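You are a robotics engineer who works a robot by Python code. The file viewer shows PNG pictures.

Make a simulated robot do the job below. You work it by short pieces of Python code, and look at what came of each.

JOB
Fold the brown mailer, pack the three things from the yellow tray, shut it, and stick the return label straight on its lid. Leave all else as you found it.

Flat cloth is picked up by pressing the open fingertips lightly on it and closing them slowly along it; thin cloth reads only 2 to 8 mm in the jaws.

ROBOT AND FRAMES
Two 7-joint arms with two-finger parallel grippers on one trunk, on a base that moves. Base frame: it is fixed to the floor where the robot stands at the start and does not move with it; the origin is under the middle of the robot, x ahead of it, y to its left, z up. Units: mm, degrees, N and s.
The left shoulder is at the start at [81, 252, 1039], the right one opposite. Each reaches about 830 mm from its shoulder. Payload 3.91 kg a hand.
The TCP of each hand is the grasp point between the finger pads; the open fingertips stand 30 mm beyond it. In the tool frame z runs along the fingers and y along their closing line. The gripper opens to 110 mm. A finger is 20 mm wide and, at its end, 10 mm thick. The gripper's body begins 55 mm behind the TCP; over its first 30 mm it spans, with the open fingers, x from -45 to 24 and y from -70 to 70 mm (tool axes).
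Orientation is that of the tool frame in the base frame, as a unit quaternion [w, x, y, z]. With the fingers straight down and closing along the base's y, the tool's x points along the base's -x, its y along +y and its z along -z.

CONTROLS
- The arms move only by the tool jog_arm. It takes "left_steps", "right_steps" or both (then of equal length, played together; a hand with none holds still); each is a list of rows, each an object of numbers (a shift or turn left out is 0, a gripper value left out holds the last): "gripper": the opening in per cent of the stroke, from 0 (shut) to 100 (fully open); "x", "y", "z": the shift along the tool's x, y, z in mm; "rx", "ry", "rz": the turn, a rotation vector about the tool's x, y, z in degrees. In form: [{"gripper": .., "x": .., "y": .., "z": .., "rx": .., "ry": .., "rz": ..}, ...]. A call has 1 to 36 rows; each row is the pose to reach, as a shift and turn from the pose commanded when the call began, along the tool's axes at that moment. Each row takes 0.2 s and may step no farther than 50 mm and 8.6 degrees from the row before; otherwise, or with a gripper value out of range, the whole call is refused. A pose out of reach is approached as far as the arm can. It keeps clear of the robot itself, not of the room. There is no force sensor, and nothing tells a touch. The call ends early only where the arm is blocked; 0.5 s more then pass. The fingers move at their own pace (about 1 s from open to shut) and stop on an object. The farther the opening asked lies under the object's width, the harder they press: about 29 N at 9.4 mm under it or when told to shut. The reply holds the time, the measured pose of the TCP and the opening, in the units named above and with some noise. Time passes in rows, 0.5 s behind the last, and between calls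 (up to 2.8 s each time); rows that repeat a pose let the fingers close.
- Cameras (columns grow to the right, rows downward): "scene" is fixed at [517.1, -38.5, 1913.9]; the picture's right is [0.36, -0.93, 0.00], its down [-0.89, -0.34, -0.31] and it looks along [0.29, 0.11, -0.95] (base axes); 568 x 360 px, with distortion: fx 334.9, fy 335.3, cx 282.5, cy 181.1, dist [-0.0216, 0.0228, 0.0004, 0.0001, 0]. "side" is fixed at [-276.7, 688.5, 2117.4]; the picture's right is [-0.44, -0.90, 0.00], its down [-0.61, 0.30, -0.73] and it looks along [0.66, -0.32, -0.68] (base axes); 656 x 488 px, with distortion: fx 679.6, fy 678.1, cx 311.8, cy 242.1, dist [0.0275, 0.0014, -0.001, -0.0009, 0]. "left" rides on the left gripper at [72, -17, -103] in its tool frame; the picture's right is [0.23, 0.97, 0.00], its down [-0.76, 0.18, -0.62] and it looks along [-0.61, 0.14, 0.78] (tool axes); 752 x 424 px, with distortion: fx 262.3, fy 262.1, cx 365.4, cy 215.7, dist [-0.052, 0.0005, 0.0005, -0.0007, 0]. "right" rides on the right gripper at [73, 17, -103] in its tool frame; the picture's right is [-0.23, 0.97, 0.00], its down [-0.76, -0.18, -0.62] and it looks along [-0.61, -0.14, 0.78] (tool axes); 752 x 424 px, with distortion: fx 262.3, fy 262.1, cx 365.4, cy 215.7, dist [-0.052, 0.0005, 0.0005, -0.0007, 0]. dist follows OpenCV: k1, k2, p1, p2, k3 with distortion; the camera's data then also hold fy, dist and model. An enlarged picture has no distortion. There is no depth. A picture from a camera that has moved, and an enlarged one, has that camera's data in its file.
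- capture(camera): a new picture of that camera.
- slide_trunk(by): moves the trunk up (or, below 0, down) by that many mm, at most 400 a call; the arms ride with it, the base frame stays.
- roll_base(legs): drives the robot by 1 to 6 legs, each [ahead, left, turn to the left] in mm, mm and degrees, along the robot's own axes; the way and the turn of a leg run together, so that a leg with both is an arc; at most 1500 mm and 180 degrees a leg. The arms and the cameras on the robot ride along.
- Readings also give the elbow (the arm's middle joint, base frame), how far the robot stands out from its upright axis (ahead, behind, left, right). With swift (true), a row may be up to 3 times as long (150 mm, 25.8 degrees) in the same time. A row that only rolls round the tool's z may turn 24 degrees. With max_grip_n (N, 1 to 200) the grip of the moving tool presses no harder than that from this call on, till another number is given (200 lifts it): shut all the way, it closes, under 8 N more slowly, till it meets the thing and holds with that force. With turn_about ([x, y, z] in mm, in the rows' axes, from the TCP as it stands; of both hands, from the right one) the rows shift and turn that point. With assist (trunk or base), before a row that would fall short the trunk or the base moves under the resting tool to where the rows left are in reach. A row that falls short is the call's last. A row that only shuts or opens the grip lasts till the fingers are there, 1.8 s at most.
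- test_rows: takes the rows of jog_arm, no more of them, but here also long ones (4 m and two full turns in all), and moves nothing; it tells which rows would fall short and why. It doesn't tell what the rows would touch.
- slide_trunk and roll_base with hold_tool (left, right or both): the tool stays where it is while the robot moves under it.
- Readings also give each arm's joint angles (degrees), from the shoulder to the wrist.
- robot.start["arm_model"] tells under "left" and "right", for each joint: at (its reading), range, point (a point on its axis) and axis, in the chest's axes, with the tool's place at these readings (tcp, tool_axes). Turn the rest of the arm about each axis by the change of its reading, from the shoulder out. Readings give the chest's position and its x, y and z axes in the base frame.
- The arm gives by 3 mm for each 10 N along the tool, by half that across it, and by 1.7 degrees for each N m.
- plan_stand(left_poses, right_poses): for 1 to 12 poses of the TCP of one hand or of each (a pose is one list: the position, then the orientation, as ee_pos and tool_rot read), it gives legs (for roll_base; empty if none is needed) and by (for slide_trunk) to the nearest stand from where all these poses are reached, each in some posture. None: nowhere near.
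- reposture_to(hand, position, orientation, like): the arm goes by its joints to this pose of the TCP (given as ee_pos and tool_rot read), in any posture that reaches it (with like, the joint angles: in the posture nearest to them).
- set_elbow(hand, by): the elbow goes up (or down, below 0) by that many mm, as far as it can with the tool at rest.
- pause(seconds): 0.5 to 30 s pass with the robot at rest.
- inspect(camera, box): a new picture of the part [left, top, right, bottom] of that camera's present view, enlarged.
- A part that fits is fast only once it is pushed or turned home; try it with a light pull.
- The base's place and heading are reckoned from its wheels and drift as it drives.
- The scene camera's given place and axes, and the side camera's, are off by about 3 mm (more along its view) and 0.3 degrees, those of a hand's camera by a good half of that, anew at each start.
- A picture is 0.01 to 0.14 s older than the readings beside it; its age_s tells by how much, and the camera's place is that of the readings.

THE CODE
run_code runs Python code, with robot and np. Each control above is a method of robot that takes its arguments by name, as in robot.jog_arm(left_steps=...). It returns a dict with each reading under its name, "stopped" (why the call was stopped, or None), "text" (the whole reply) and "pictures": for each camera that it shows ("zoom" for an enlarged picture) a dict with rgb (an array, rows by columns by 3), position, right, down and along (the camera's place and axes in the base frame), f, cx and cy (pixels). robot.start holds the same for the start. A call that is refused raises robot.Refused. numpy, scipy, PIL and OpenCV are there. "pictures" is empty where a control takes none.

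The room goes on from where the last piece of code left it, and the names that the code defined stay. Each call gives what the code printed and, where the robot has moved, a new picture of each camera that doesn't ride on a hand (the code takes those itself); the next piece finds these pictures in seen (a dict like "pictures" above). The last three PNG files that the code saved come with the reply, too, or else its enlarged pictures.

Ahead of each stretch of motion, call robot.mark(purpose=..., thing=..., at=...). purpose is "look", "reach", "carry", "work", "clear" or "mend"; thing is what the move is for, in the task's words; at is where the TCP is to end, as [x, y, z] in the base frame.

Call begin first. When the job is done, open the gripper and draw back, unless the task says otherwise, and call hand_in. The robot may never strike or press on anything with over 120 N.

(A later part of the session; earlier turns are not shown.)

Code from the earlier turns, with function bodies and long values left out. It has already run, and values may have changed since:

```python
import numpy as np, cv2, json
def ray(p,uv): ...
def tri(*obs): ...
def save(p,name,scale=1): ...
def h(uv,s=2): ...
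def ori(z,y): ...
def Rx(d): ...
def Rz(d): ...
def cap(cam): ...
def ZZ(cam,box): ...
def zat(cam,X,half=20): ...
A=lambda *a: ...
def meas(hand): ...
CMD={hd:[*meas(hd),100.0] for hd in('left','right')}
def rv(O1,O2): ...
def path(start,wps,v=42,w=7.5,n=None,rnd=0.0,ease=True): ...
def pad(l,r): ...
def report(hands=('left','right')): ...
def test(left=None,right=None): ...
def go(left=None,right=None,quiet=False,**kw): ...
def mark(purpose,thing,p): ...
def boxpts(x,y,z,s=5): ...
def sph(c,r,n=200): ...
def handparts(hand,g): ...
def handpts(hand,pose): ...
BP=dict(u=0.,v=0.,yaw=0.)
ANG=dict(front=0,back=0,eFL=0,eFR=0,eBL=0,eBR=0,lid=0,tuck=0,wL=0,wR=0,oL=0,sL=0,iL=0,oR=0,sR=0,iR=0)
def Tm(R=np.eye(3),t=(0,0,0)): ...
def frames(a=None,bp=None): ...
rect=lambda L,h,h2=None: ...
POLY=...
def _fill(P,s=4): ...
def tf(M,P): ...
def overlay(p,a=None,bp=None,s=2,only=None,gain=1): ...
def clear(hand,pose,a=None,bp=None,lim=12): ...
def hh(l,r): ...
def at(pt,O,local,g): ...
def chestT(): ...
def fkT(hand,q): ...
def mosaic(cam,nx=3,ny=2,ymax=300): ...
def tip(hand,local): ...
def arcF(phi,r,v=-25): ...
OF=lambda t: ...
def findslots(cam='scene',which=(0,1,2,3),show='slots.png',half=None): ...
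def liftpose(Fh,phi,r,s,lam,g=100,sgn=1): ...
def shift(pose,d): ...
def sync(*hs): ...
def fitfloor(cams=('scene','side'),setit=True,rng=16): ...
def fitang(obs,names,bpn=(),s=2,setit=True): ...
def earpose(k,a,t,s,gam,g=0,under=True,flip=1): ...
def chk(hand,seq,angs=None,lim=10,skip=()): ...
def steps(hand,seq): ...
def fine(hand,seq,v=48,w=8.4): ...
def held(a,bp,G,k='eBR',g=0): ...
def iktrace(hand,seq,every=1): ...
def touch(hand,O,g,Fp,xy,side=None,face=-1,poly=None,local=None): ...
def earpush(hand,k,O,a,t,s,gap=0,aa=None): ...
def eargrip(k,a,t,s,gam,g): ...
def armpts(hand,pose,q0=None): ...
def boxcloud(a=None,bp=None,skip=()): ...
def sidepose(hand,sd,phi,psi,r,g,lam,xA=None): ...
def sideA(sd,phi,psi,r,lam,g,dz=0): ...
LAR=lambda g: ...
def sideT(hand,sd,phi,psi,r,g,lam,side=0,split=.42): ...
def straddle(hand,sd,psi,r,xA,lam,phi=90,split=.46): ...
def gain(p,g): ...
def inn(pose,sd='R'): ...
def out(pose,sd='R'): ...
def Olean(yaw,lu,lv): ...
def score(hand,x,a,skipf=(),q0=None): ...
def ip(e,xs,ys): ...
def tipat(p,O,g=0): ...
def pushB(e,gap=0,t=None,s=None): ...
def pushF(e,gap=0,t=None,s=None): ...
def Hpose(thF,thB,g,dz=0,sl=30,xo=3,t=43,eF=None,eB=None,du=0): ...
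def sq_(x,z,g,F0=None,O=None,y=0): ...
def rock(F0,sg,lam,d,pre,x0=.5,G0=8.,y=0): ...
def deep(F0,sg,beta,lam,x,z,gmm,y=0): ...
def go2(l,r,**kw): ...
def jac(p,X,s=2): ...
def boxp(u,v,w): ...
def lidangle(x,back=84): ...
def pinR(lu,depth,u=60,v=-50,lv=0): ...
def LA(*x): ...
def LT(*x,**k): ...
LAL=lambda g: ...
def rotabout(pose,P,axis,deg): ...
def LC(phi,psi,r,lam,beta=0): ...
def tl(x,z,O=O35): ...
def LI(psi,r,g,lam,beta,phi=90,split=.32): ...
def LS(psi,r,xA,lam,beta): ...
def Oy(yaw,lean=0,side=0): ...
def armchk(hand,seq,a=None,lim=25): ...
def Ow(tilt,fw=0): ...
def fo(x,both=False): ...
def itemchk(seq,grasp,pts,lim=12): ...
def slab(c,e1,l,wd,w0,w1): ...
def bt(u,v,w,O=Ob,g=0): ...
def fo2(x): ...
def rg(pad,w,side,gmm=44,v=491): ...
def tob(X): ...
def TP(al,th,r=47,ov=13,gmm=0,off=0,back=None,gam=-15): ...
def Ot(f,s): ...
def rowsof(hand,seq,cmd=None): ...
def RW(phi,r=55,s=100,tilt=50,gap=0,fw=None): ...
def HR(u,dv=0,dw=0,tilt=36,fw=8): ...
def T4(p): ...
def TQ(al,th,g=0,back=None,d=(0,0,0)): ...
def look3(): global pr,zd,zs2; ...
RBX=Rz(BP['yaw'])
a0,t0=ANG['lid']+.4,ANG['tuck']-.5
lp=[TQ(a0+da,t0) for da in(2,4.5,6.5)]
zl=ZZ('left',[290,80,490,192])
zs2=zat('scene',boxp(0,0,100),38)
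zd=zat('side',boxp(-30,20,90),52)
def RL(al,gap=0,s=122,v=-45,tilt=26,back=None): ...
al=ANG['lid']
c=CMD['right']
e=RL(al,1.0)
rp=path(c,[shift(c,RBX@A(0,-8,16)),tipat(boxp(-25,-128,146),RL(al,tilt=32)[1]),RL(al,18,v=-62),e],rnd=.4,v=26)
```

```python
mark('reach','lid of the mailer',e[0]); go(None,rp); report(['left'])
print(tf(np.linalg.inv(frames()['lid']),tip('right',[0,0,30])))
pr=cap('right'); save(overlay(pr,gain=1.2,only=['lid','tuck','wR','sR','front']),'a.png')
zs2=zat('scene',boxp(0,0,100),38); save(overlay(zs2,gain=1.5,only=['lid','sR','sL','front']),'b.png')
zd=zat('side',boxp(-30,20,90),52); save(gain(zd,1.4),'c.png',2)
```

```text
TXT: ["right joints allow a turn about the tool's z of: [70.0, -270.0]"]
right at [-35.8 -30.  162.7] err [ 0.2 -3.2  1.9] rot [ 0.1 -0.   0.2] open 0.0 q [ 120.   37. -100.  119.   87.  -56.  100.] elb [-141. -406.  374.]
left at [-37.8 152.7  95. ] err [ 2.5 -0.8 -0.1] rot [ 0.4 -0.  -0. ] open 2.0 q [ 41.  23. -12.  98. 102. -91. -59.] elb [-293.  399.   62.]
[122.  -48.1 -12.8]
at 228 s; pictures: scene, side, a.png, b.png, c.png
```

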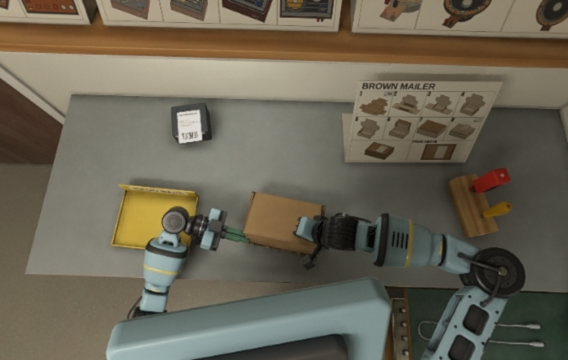

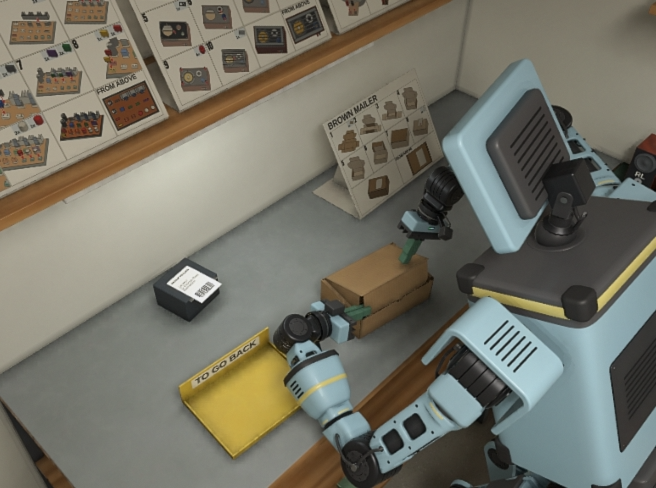

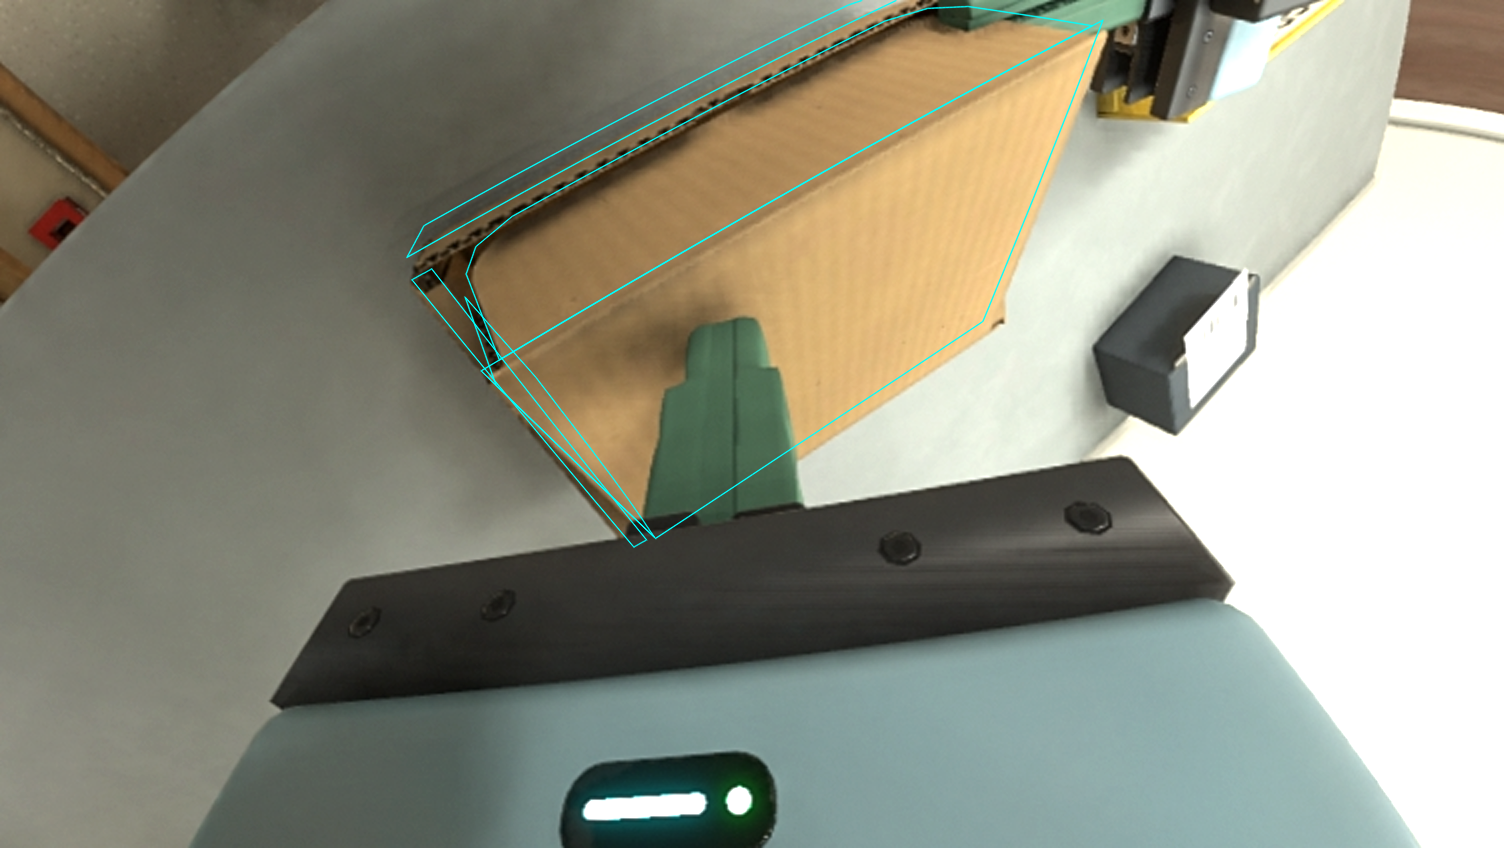

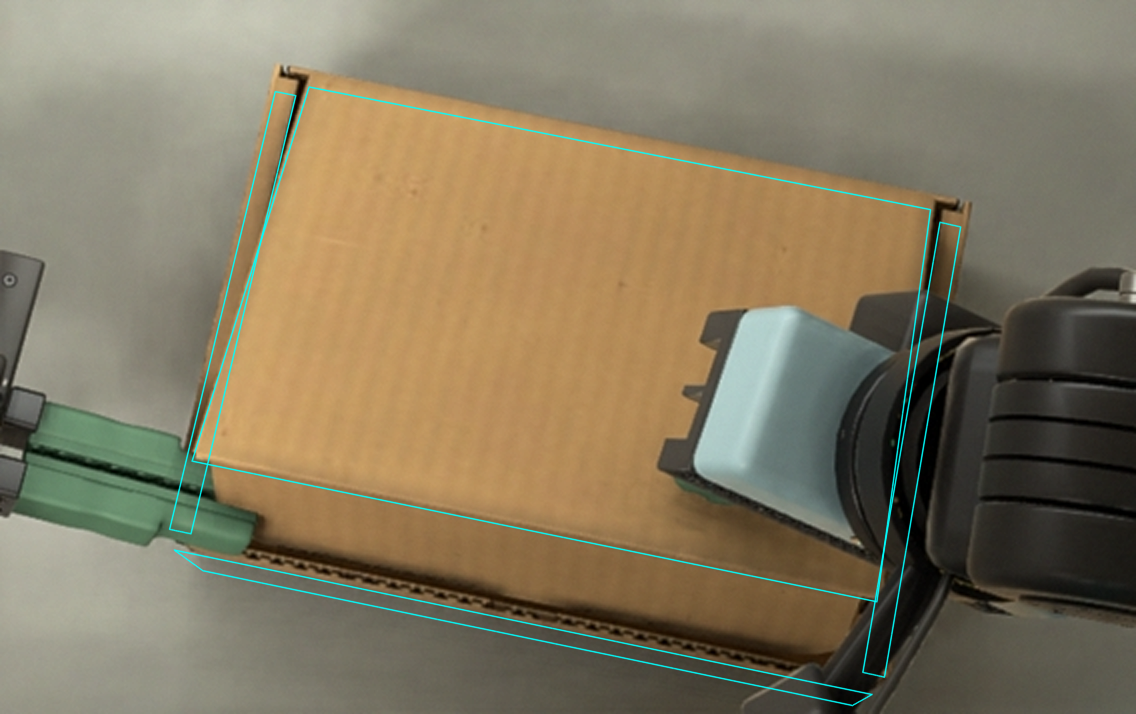

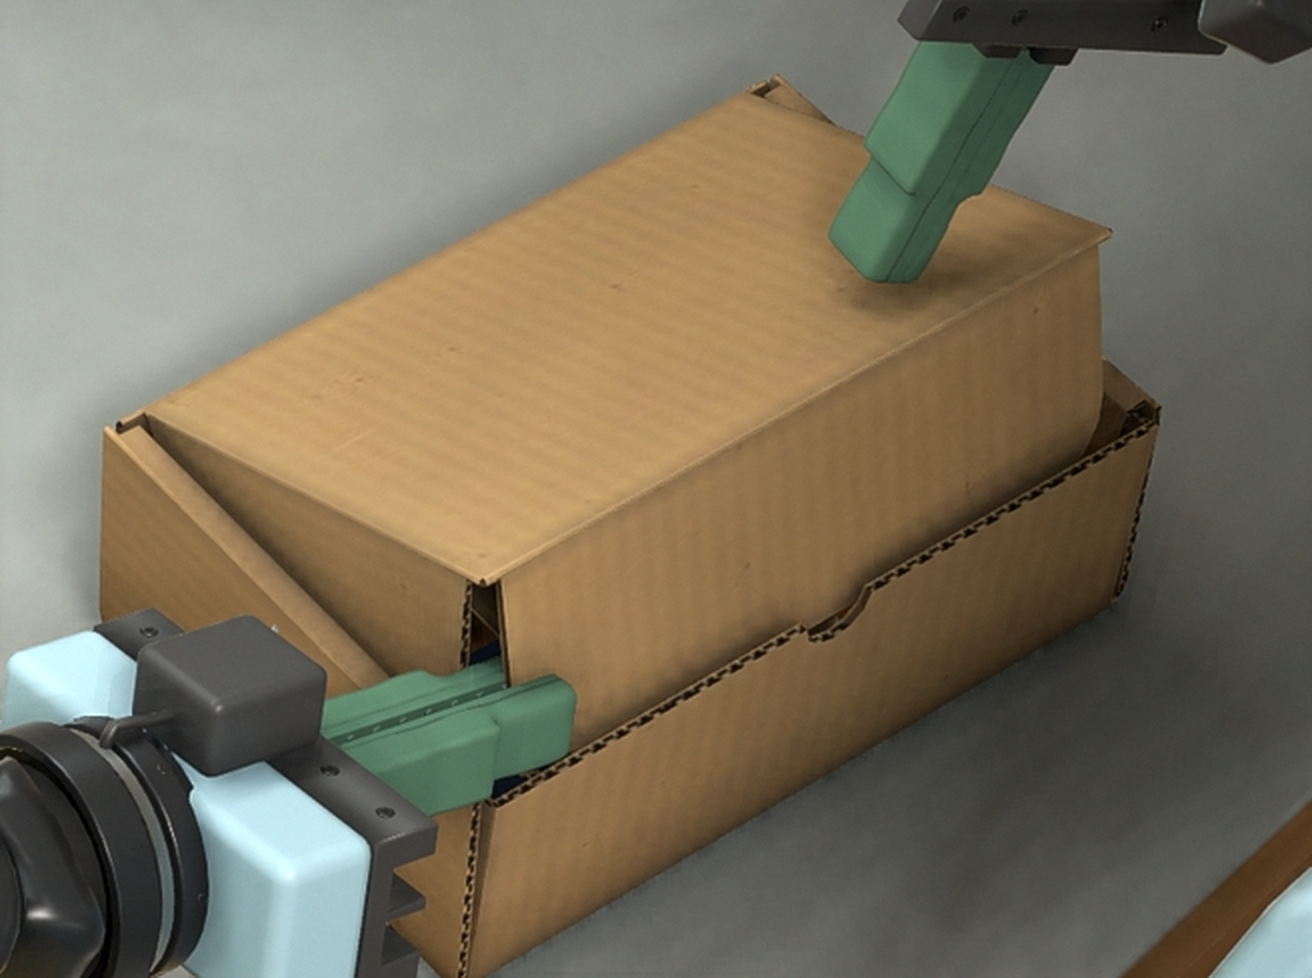

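```python
sync(); c=CMD['left']; z=c[1][:,2]; fw=RBX@A(-1.8,0,0); n=-frames()['lid'][:3,2]
lp=[(c[0],c[1],0),(c[0]+.6*fw,c[1],7/1.1),(c[0]+fw-2*z,c[1],7.5/1.1),(c[0]+fw-14*z,c[1],8/1.1),(c[0]+fw-32*z,c[1],10/1.1),(c[0]+fw-48*z+A(0,0,6),c[1],14/1.1)]
r_=CMD['right']; rp=[shift(r_,-3*n),shift(r_,-4.5*n)]
mark('clear','tuck flap of the mailer',lp[-1][0]); go(lp,rp)
pr=cap('right'); save(overlay(pr,gain=1.2,only=['lid','tuck','wR','sR','front']),'a.png')
zs2=zat('scene',boxp(0,0,100),38); save(overlay(zs2,gain=1.5,only=['lid','sR','sL','front']),'b.png')
zd=zat('side',boxp(-30,20,90),52); save(gain(zd,1.4),'c.png',2)
```

```text
TXT: ["left joints allow a turn about the tool's z of: [110.0, -250.0]", "right joints allow a turn about the tool's z of: [70.0, -270.0]"]
left at [-32.4 198.7 111.4] err [-2.   0.1 -1.3] rot [-0.4  0.1  0.5] open 13.6 q [ 42.  27.  -9.  96. 106. -94. -60.] elb [-293.  424.   75.]
right at [-37.  -27.7 159. ] err [0.6 2.  0.4] rot [-0.2  0.  -0.1] open 0.0 q [ 119.   37. -100.  119.   86.  -56.  100.] elb [-139. -403.  372.]
at 229 s; pictures: scene, side, a.png, b.png, c.png
```

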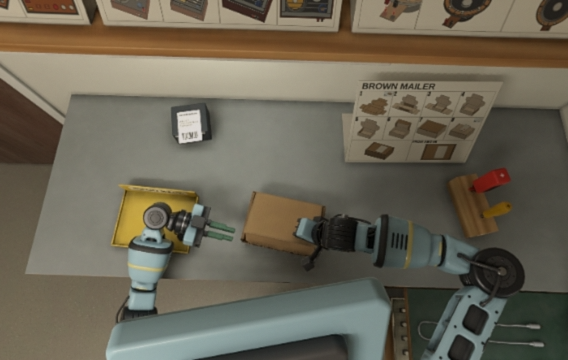

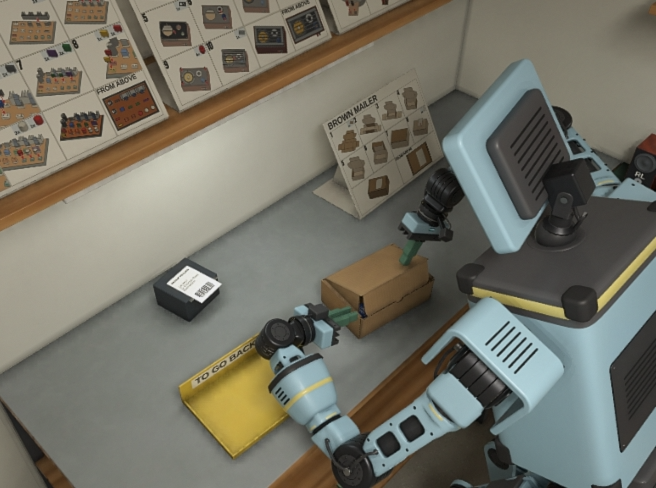

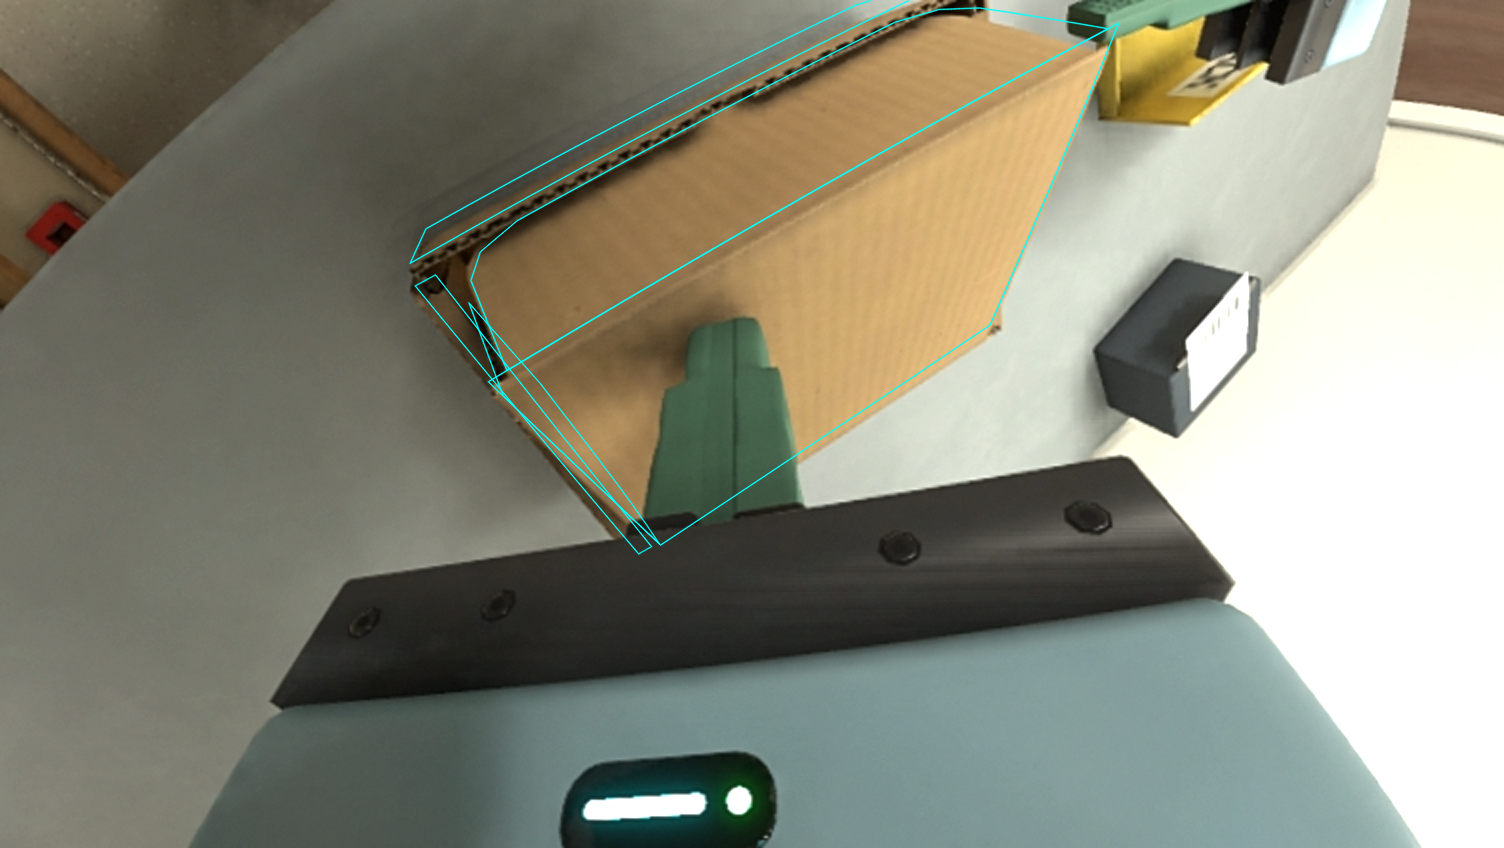

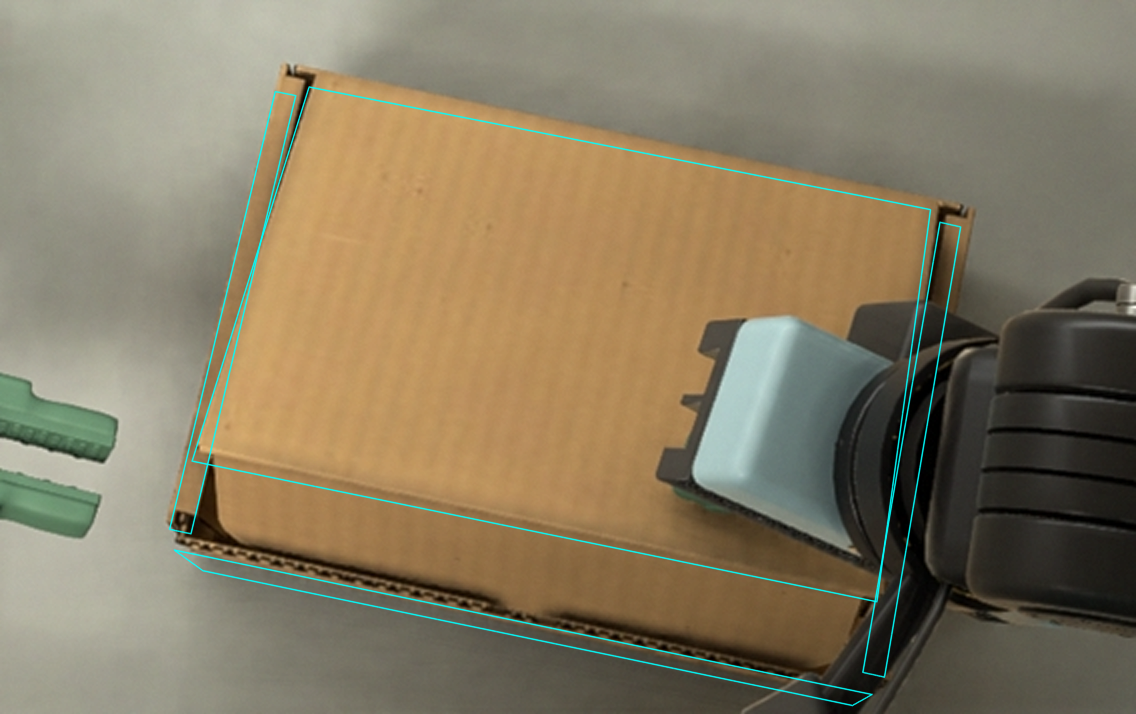

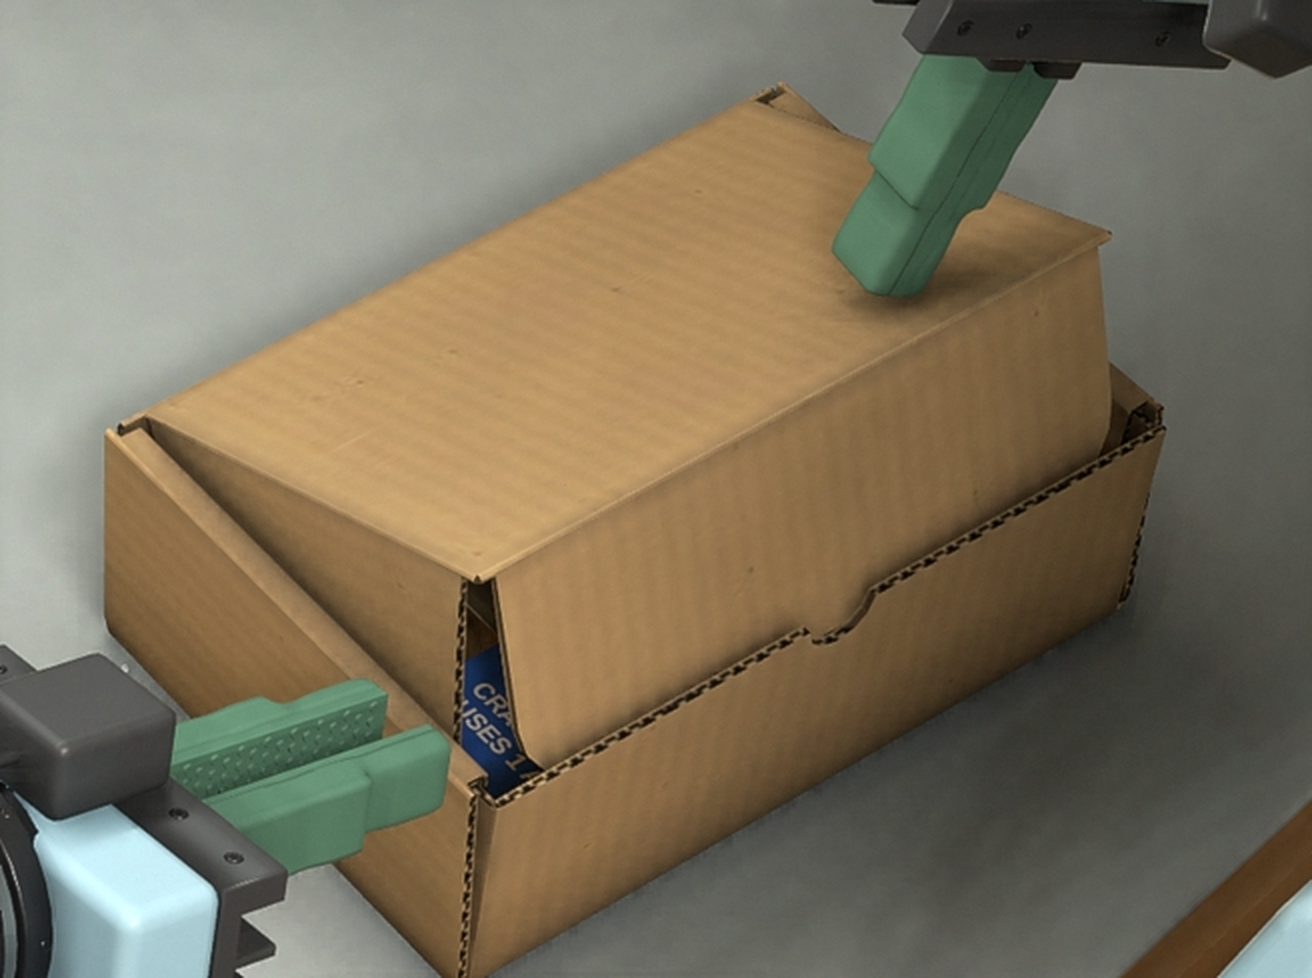

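```python
obs=[(zs2,(198,447),'lid',(149.7,105)),(zs2,(293,67),'back',(76.7,112.7)),(zs2,(961,206),'back',(76.7,-112.7)),(zs2,(180,540),'front',(76.7,-112.7)),
(zd,(477,579),'lid',(149.7,105)),(zd,(1110,235),'lid',(149.7,-105)),(zd,(487,804),'front',(76.7,-112.7)),(zd,(1163,428),'front',(76.7,112.7)),(zd,(123,426),'back',(76.7,112.7)),(zd,(775,88),'back',(76.7,-112.7)),(zd,(1122,606),'front',(0,112.7)),(zd,(107,629),'floor',(76.7,116.8)),
(pr,(414,270),'front',(76.7,112.7)),(pr,(492,391),'lid',(149.7,-105)),(pr,(1104,44),'lid',(149.7,105))]
fitang(obs,['front','back','lid'],['u','v','yaw']); RBX=Rz(BP['yaw']); YB=BP['yaw']
La=zat('scene',[370,365,70],26); save(La,'a.png',2)
Lb=zat('side',[370,365,55],40); save(Lb,'b.png',2)
Lc=zat('right',[370,365,50],48); save(gain(Lc,.9),'c.png',2)
```

```text
{'front': 86.4, 'back': 88.7, 'lid': 68.9, 'u': 9.0, 'v': 22.9, 'yaw': -10.3} res mm [ 0.3 -0.3  1.4 -0.5  0.3 -0.7 -0.4 -1.3  0.5  0.6  0.5  0.3  2.5 -0.7  0.1 -0.9 -0.7 -0.4 -1.   0.1 -1.4  0.8  0.5  0.2 -0.5 -0.3 -0.1 -1.   1.6
 -0.6]
at 229 s; pictures: a.png, b.png, c.png
```

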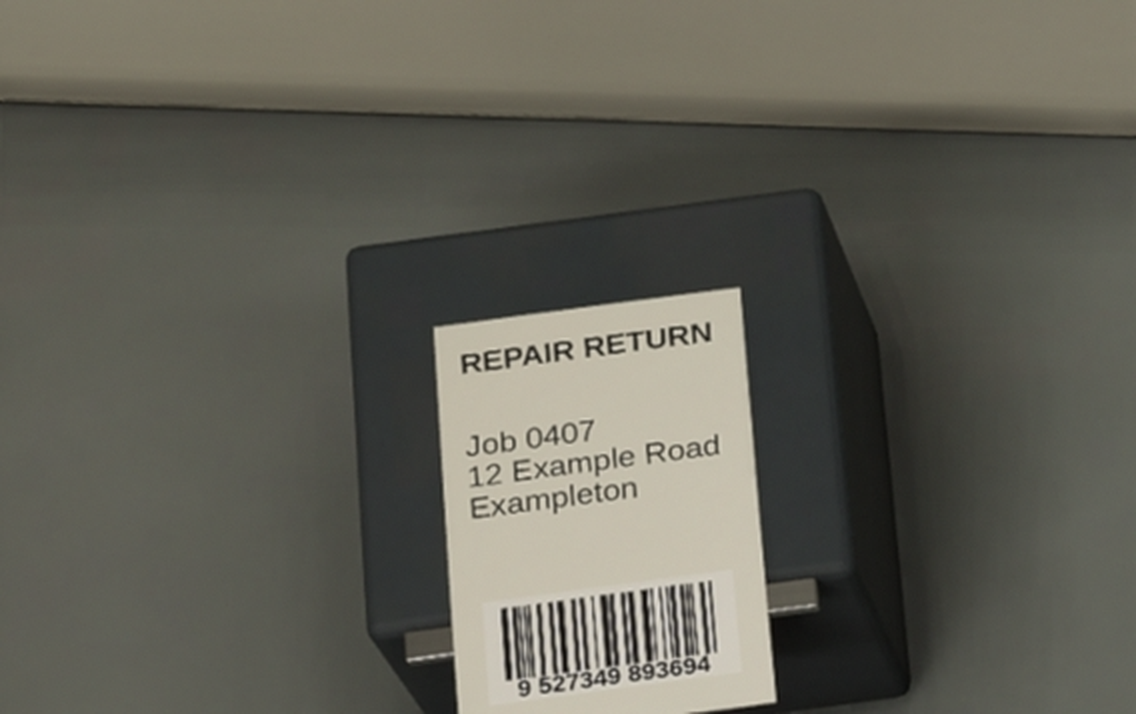

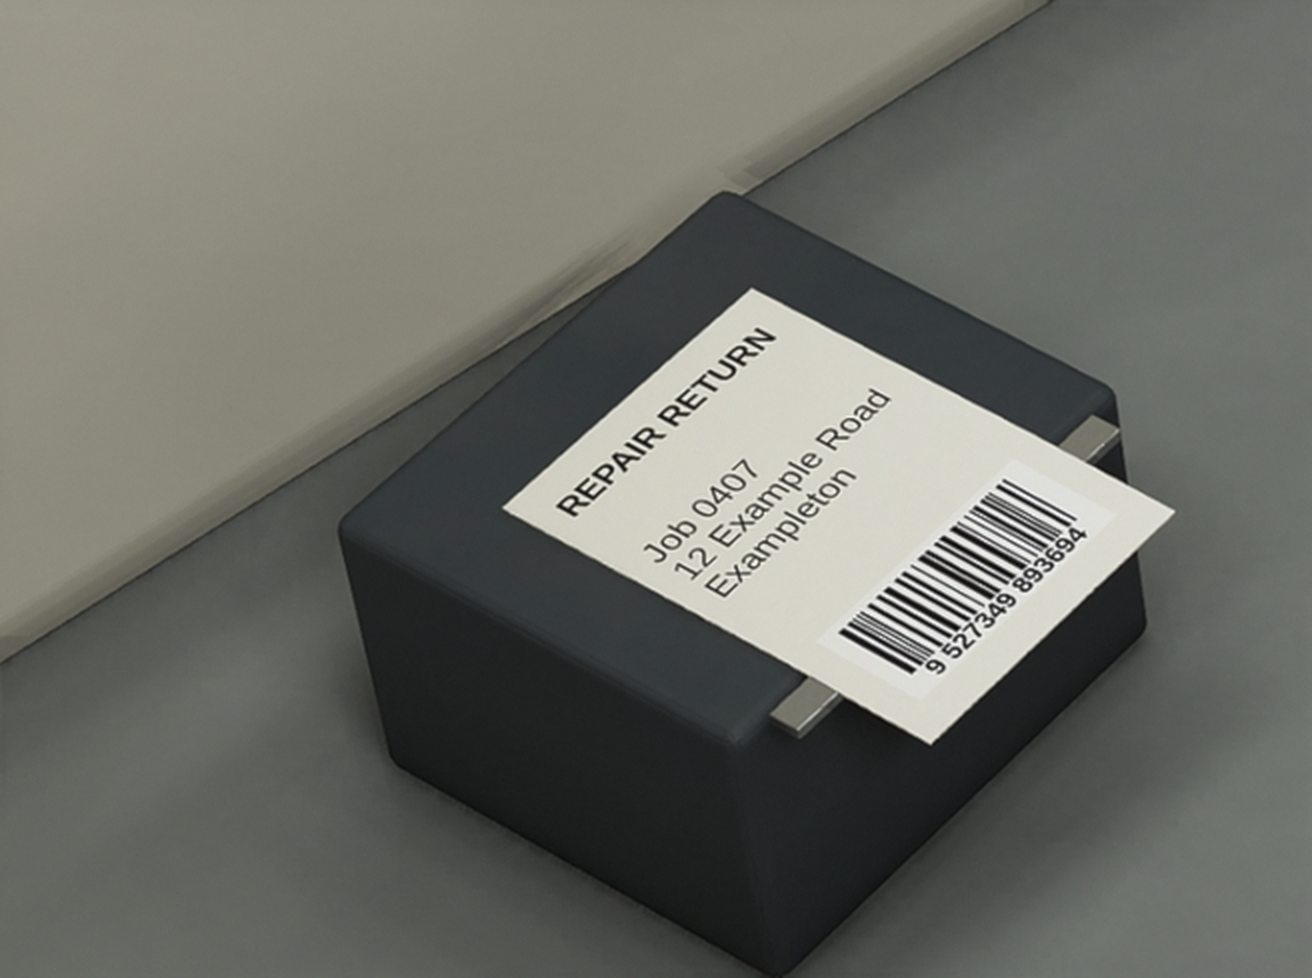

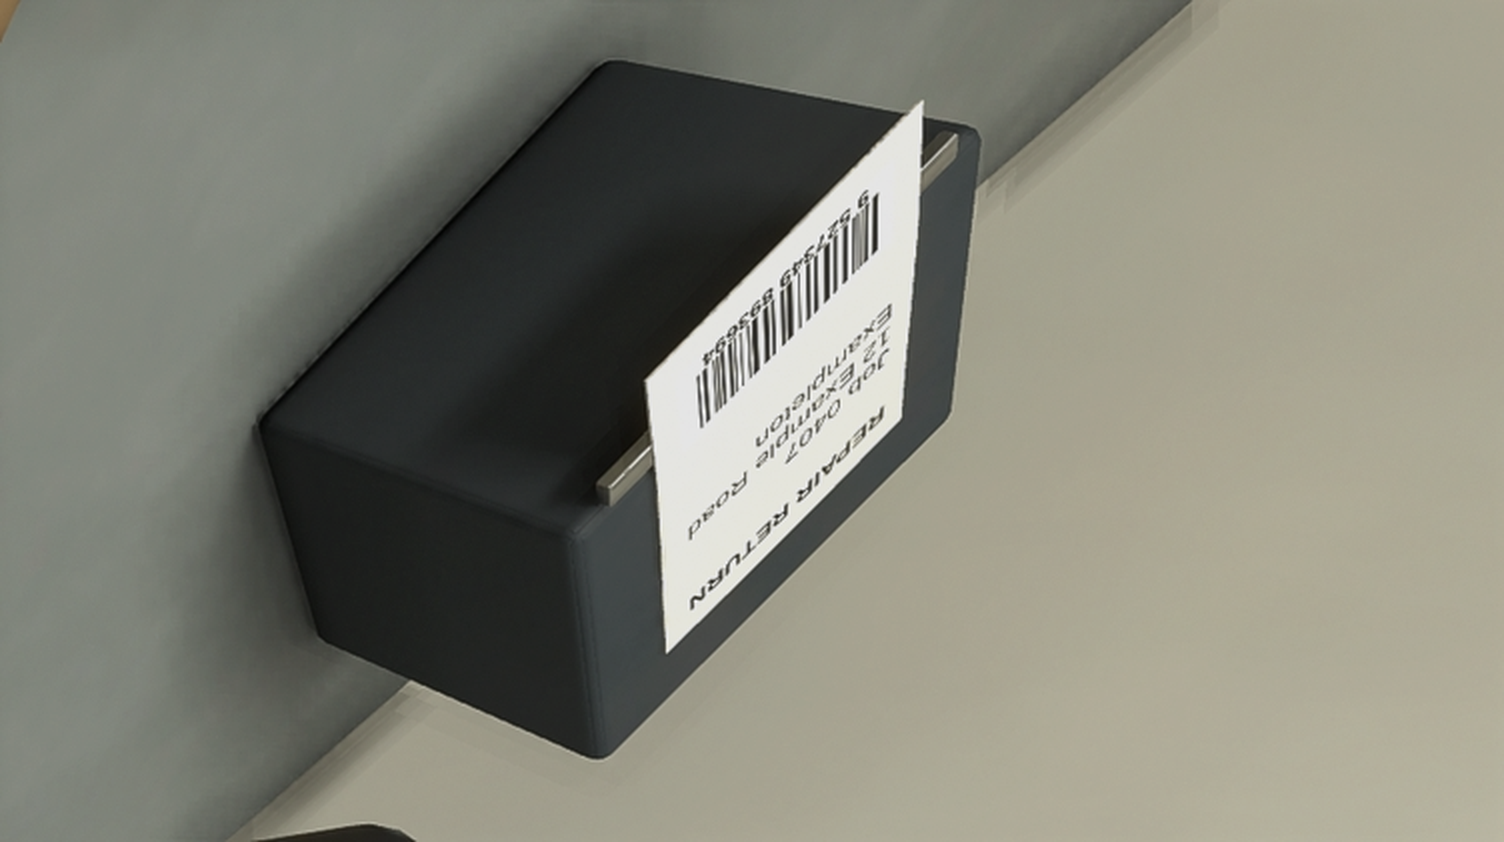

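```python
lab={'BL':((433,326),(502,508),(901,421)),'BR':((741,288),(752,288),(667,653)),'FR':((777,702),(1176,511),(645,381)),'FL':(None,(931,745),(924,100)),'barL':((407,661),(798,735),(958,134)),'barR':((818,605),(1120,431),(600,489))}
LB={}
for k,o in lab.items():
    X,e=tri(*[(p,h(uv)) for p,uv in zip((La,Lb,Lc),o) if uv]); X2,e2=tri(*[(p,h(uv)) for p,uv in zip((La,Lb),o) if uv]) if o[0] else (X,e)
    LB[k]=X; print(k,X.round(1),e,X2.round(1))
print(np.linalg.norm(LB['BL']-LB['BR']),np.linalg.norm(LB['FL']-LB['FR']),np.linalg.norm(LB['BR']-LB['FR']),np.linalg.norm(LB['BL']-LB['FL']))
zc=ZZ('scene',[410,138,466,166]); save(gain(zc,1.6),'a.png',2)
zc2=zat('side',[262,-440,40],26); save(gain(zc2,1.3),'b.png',2)
zc3=zat('scene',[330,-460,130],16); save(gain(zc3,1.6),'c.png',2)
```

```text
BL [376.6 398.3  72.3] [2.1, 2.0, 2.4] [374.5 399.3  73.7]
BR [389.9 323.4  72.4] [1.4, 1.5, 2.0] [388.7 324.2  72.8]
FR [278.  302.6  71.1] [1.3, 1.1, 1.8] [276.6 303.4  72. ]
FL [264.5 376.7  70.8] [1.6, 1.6] [264.5 376.7  70.8]
barL [285.9 393.9  70.6] [1.5, 1.8, 2.3] [284.4 394.7  71.3]
barR [304.8 295.4  69.8] [1.7, 1.3, 2.1] [303.1 296.4  71.1]
76.12440784852994 75.24227457168318 113.87179800348073 114.16792655964721
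at 229 s; pictures: a.png, b.png, c.png
```

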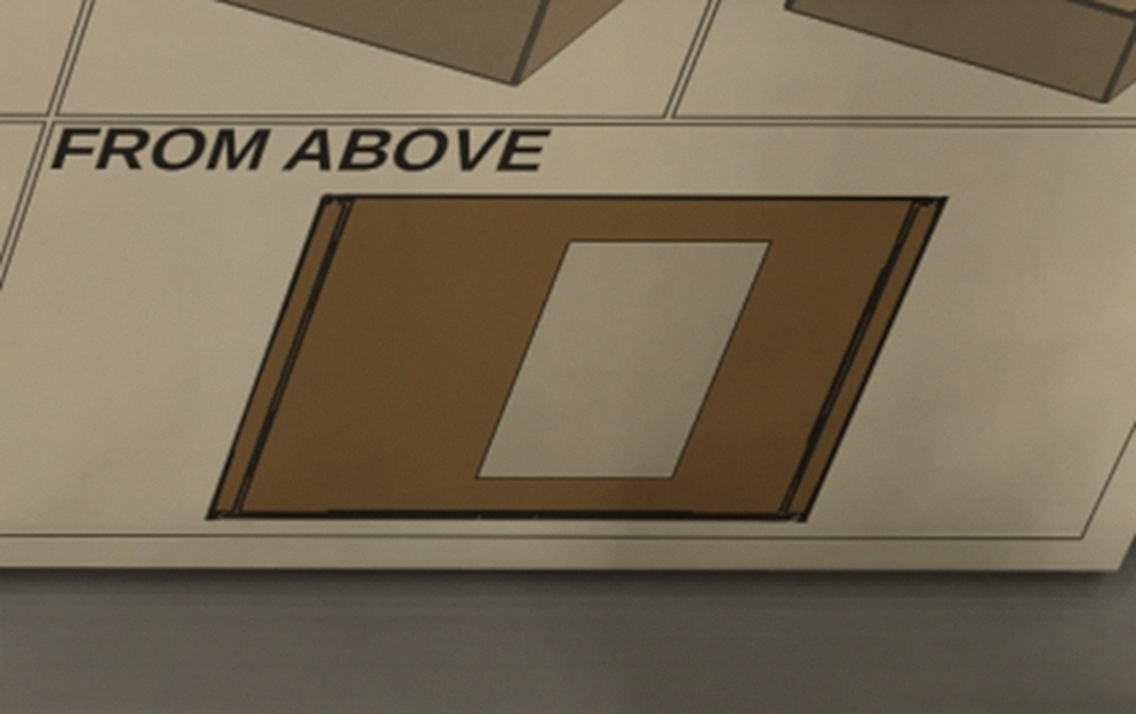

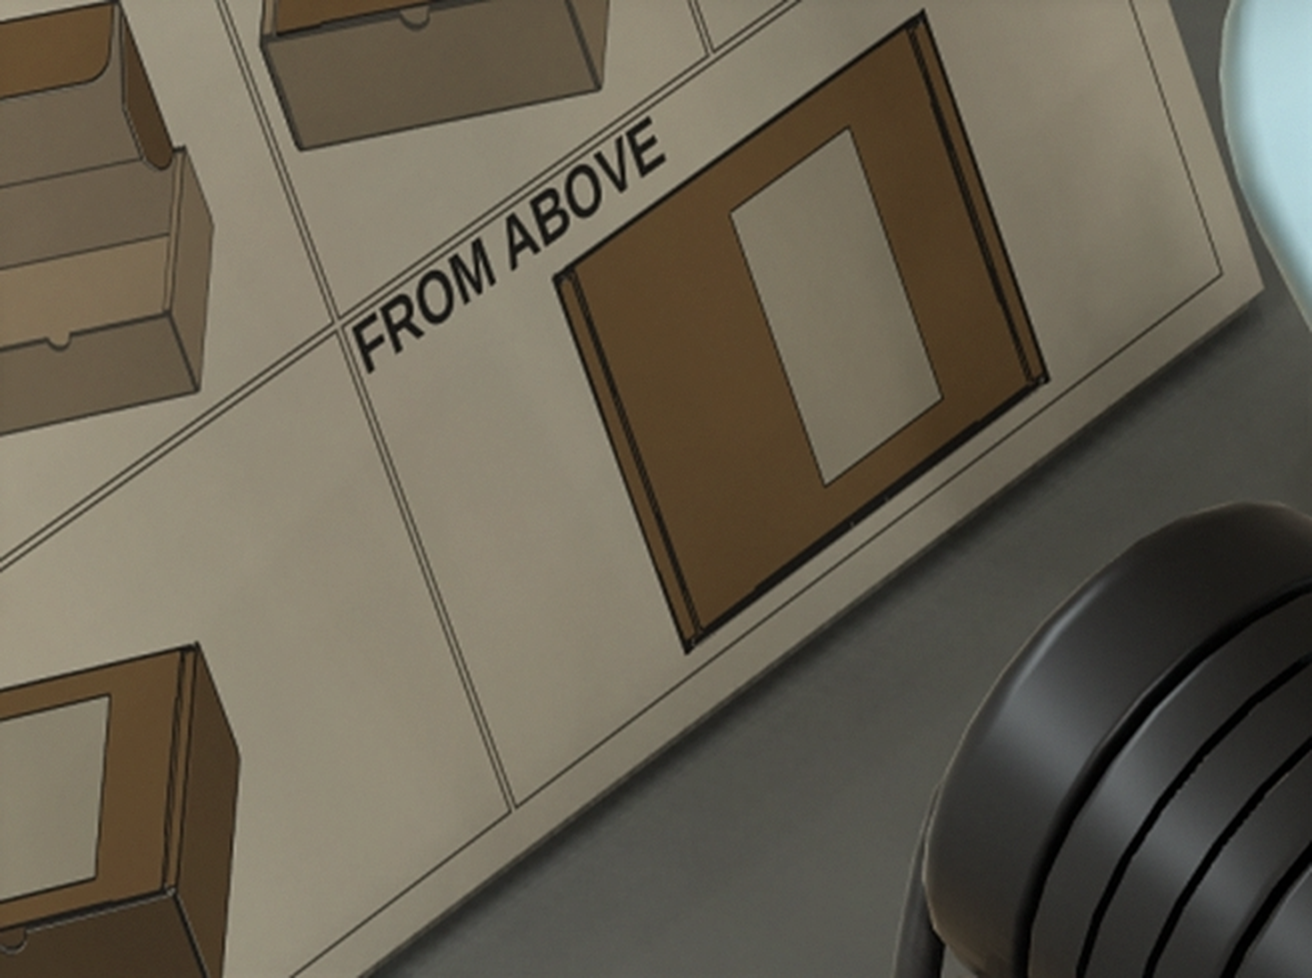

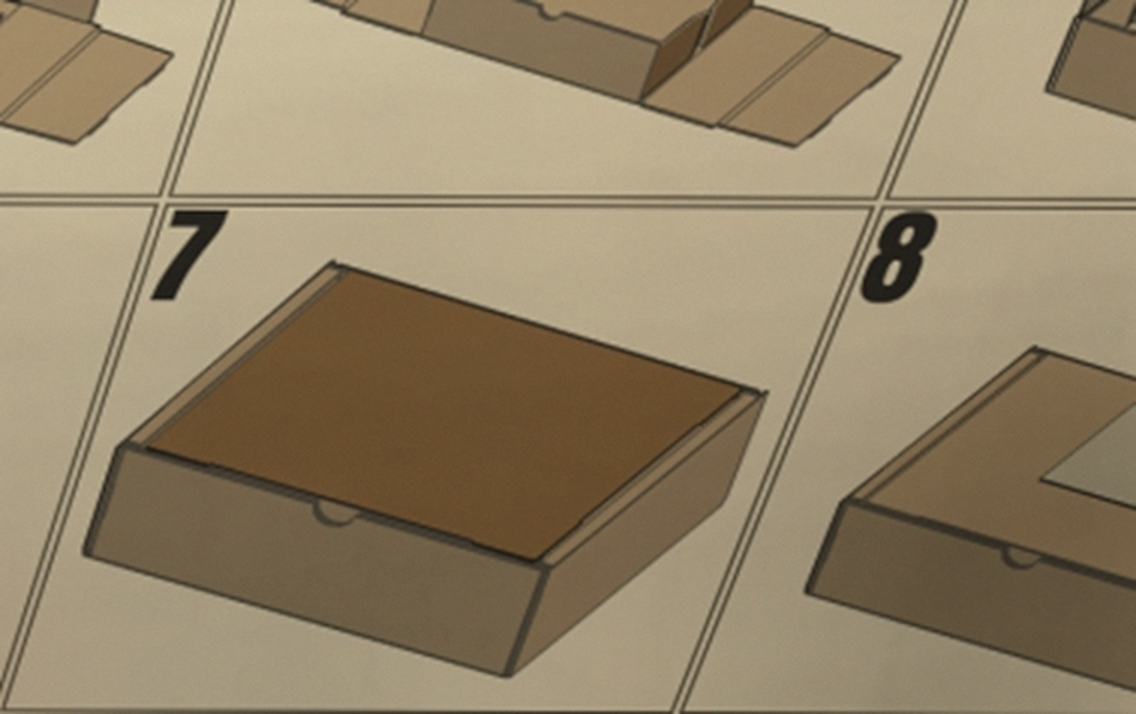

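```python
H_=cv2.getPerspectiveTransform(np.float32([(324,196),(946,198),(804,520),(208,518)]),np.float32([(78,117),(78,-117),(-78,-117),(-78,117)]))
print(cv2.perspectiveTransform(np.float32([[(570,241),(771,241),(673,478),(477,478)]]),H_).round(1))
sync('right'); al=ANG['lid']; loc=tf(np.linalg.inv(frames()['lid']),tip('right',[0,0,30])); print(loc)
base=RL(al,s=loc[0],v=loc[1]); print('offset from model',(CMD['right'][0]-base[0]).round(1))
rp=[RL(a,s=loc[0]+ds,v=loc[1]) for a,ds in((72,0),(77,0),(82,0),(87,0),(90.5,0),(92.5,0),(93.5,0))]
print(steps('right',rp))
mark('work','lid of the mailer',rp[-1][0]); go(None,rp)
ANG.update(lid=92,tuck=88)
pr=cap('right'); save(overlay(pr,gain=1.2,only=['lid','sR','sL','front']),'a.png')
pl=cap('left'); save(overlay(pl,gain=1.3,only=['lid','sL','front','oL']),'b.png')
zd=zat('side',boxp(-10,20,70),52); save(gain(zd,1.4),'c.png',2)
```

```text
[[[ 57.4  17.9]
  [ 57.7 -58.1]
  [-57.1 -58.7]
  [-57.5  17.7]]]
[126.  -44.9  -9.4]
offset from model [ 0.1 -0.1 -0.2]
('max step', np.float64(11.9), np.float64(0.6))
TXT: ["right joints allow a turn about the tool's z of: [70.0, -280.0]"]
right at [-49.9 -26.1 103.5] err [ 0.2 -0.8  0. ] rot [ 0.2 -0.2 -0.1] open 0.0 q [ 114.   36. -105.  120.   76.  -52.  106.] elb [-135. -400.  342.]
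at 231 s; pictures: scene, side, a.png, b.png, c.png
```

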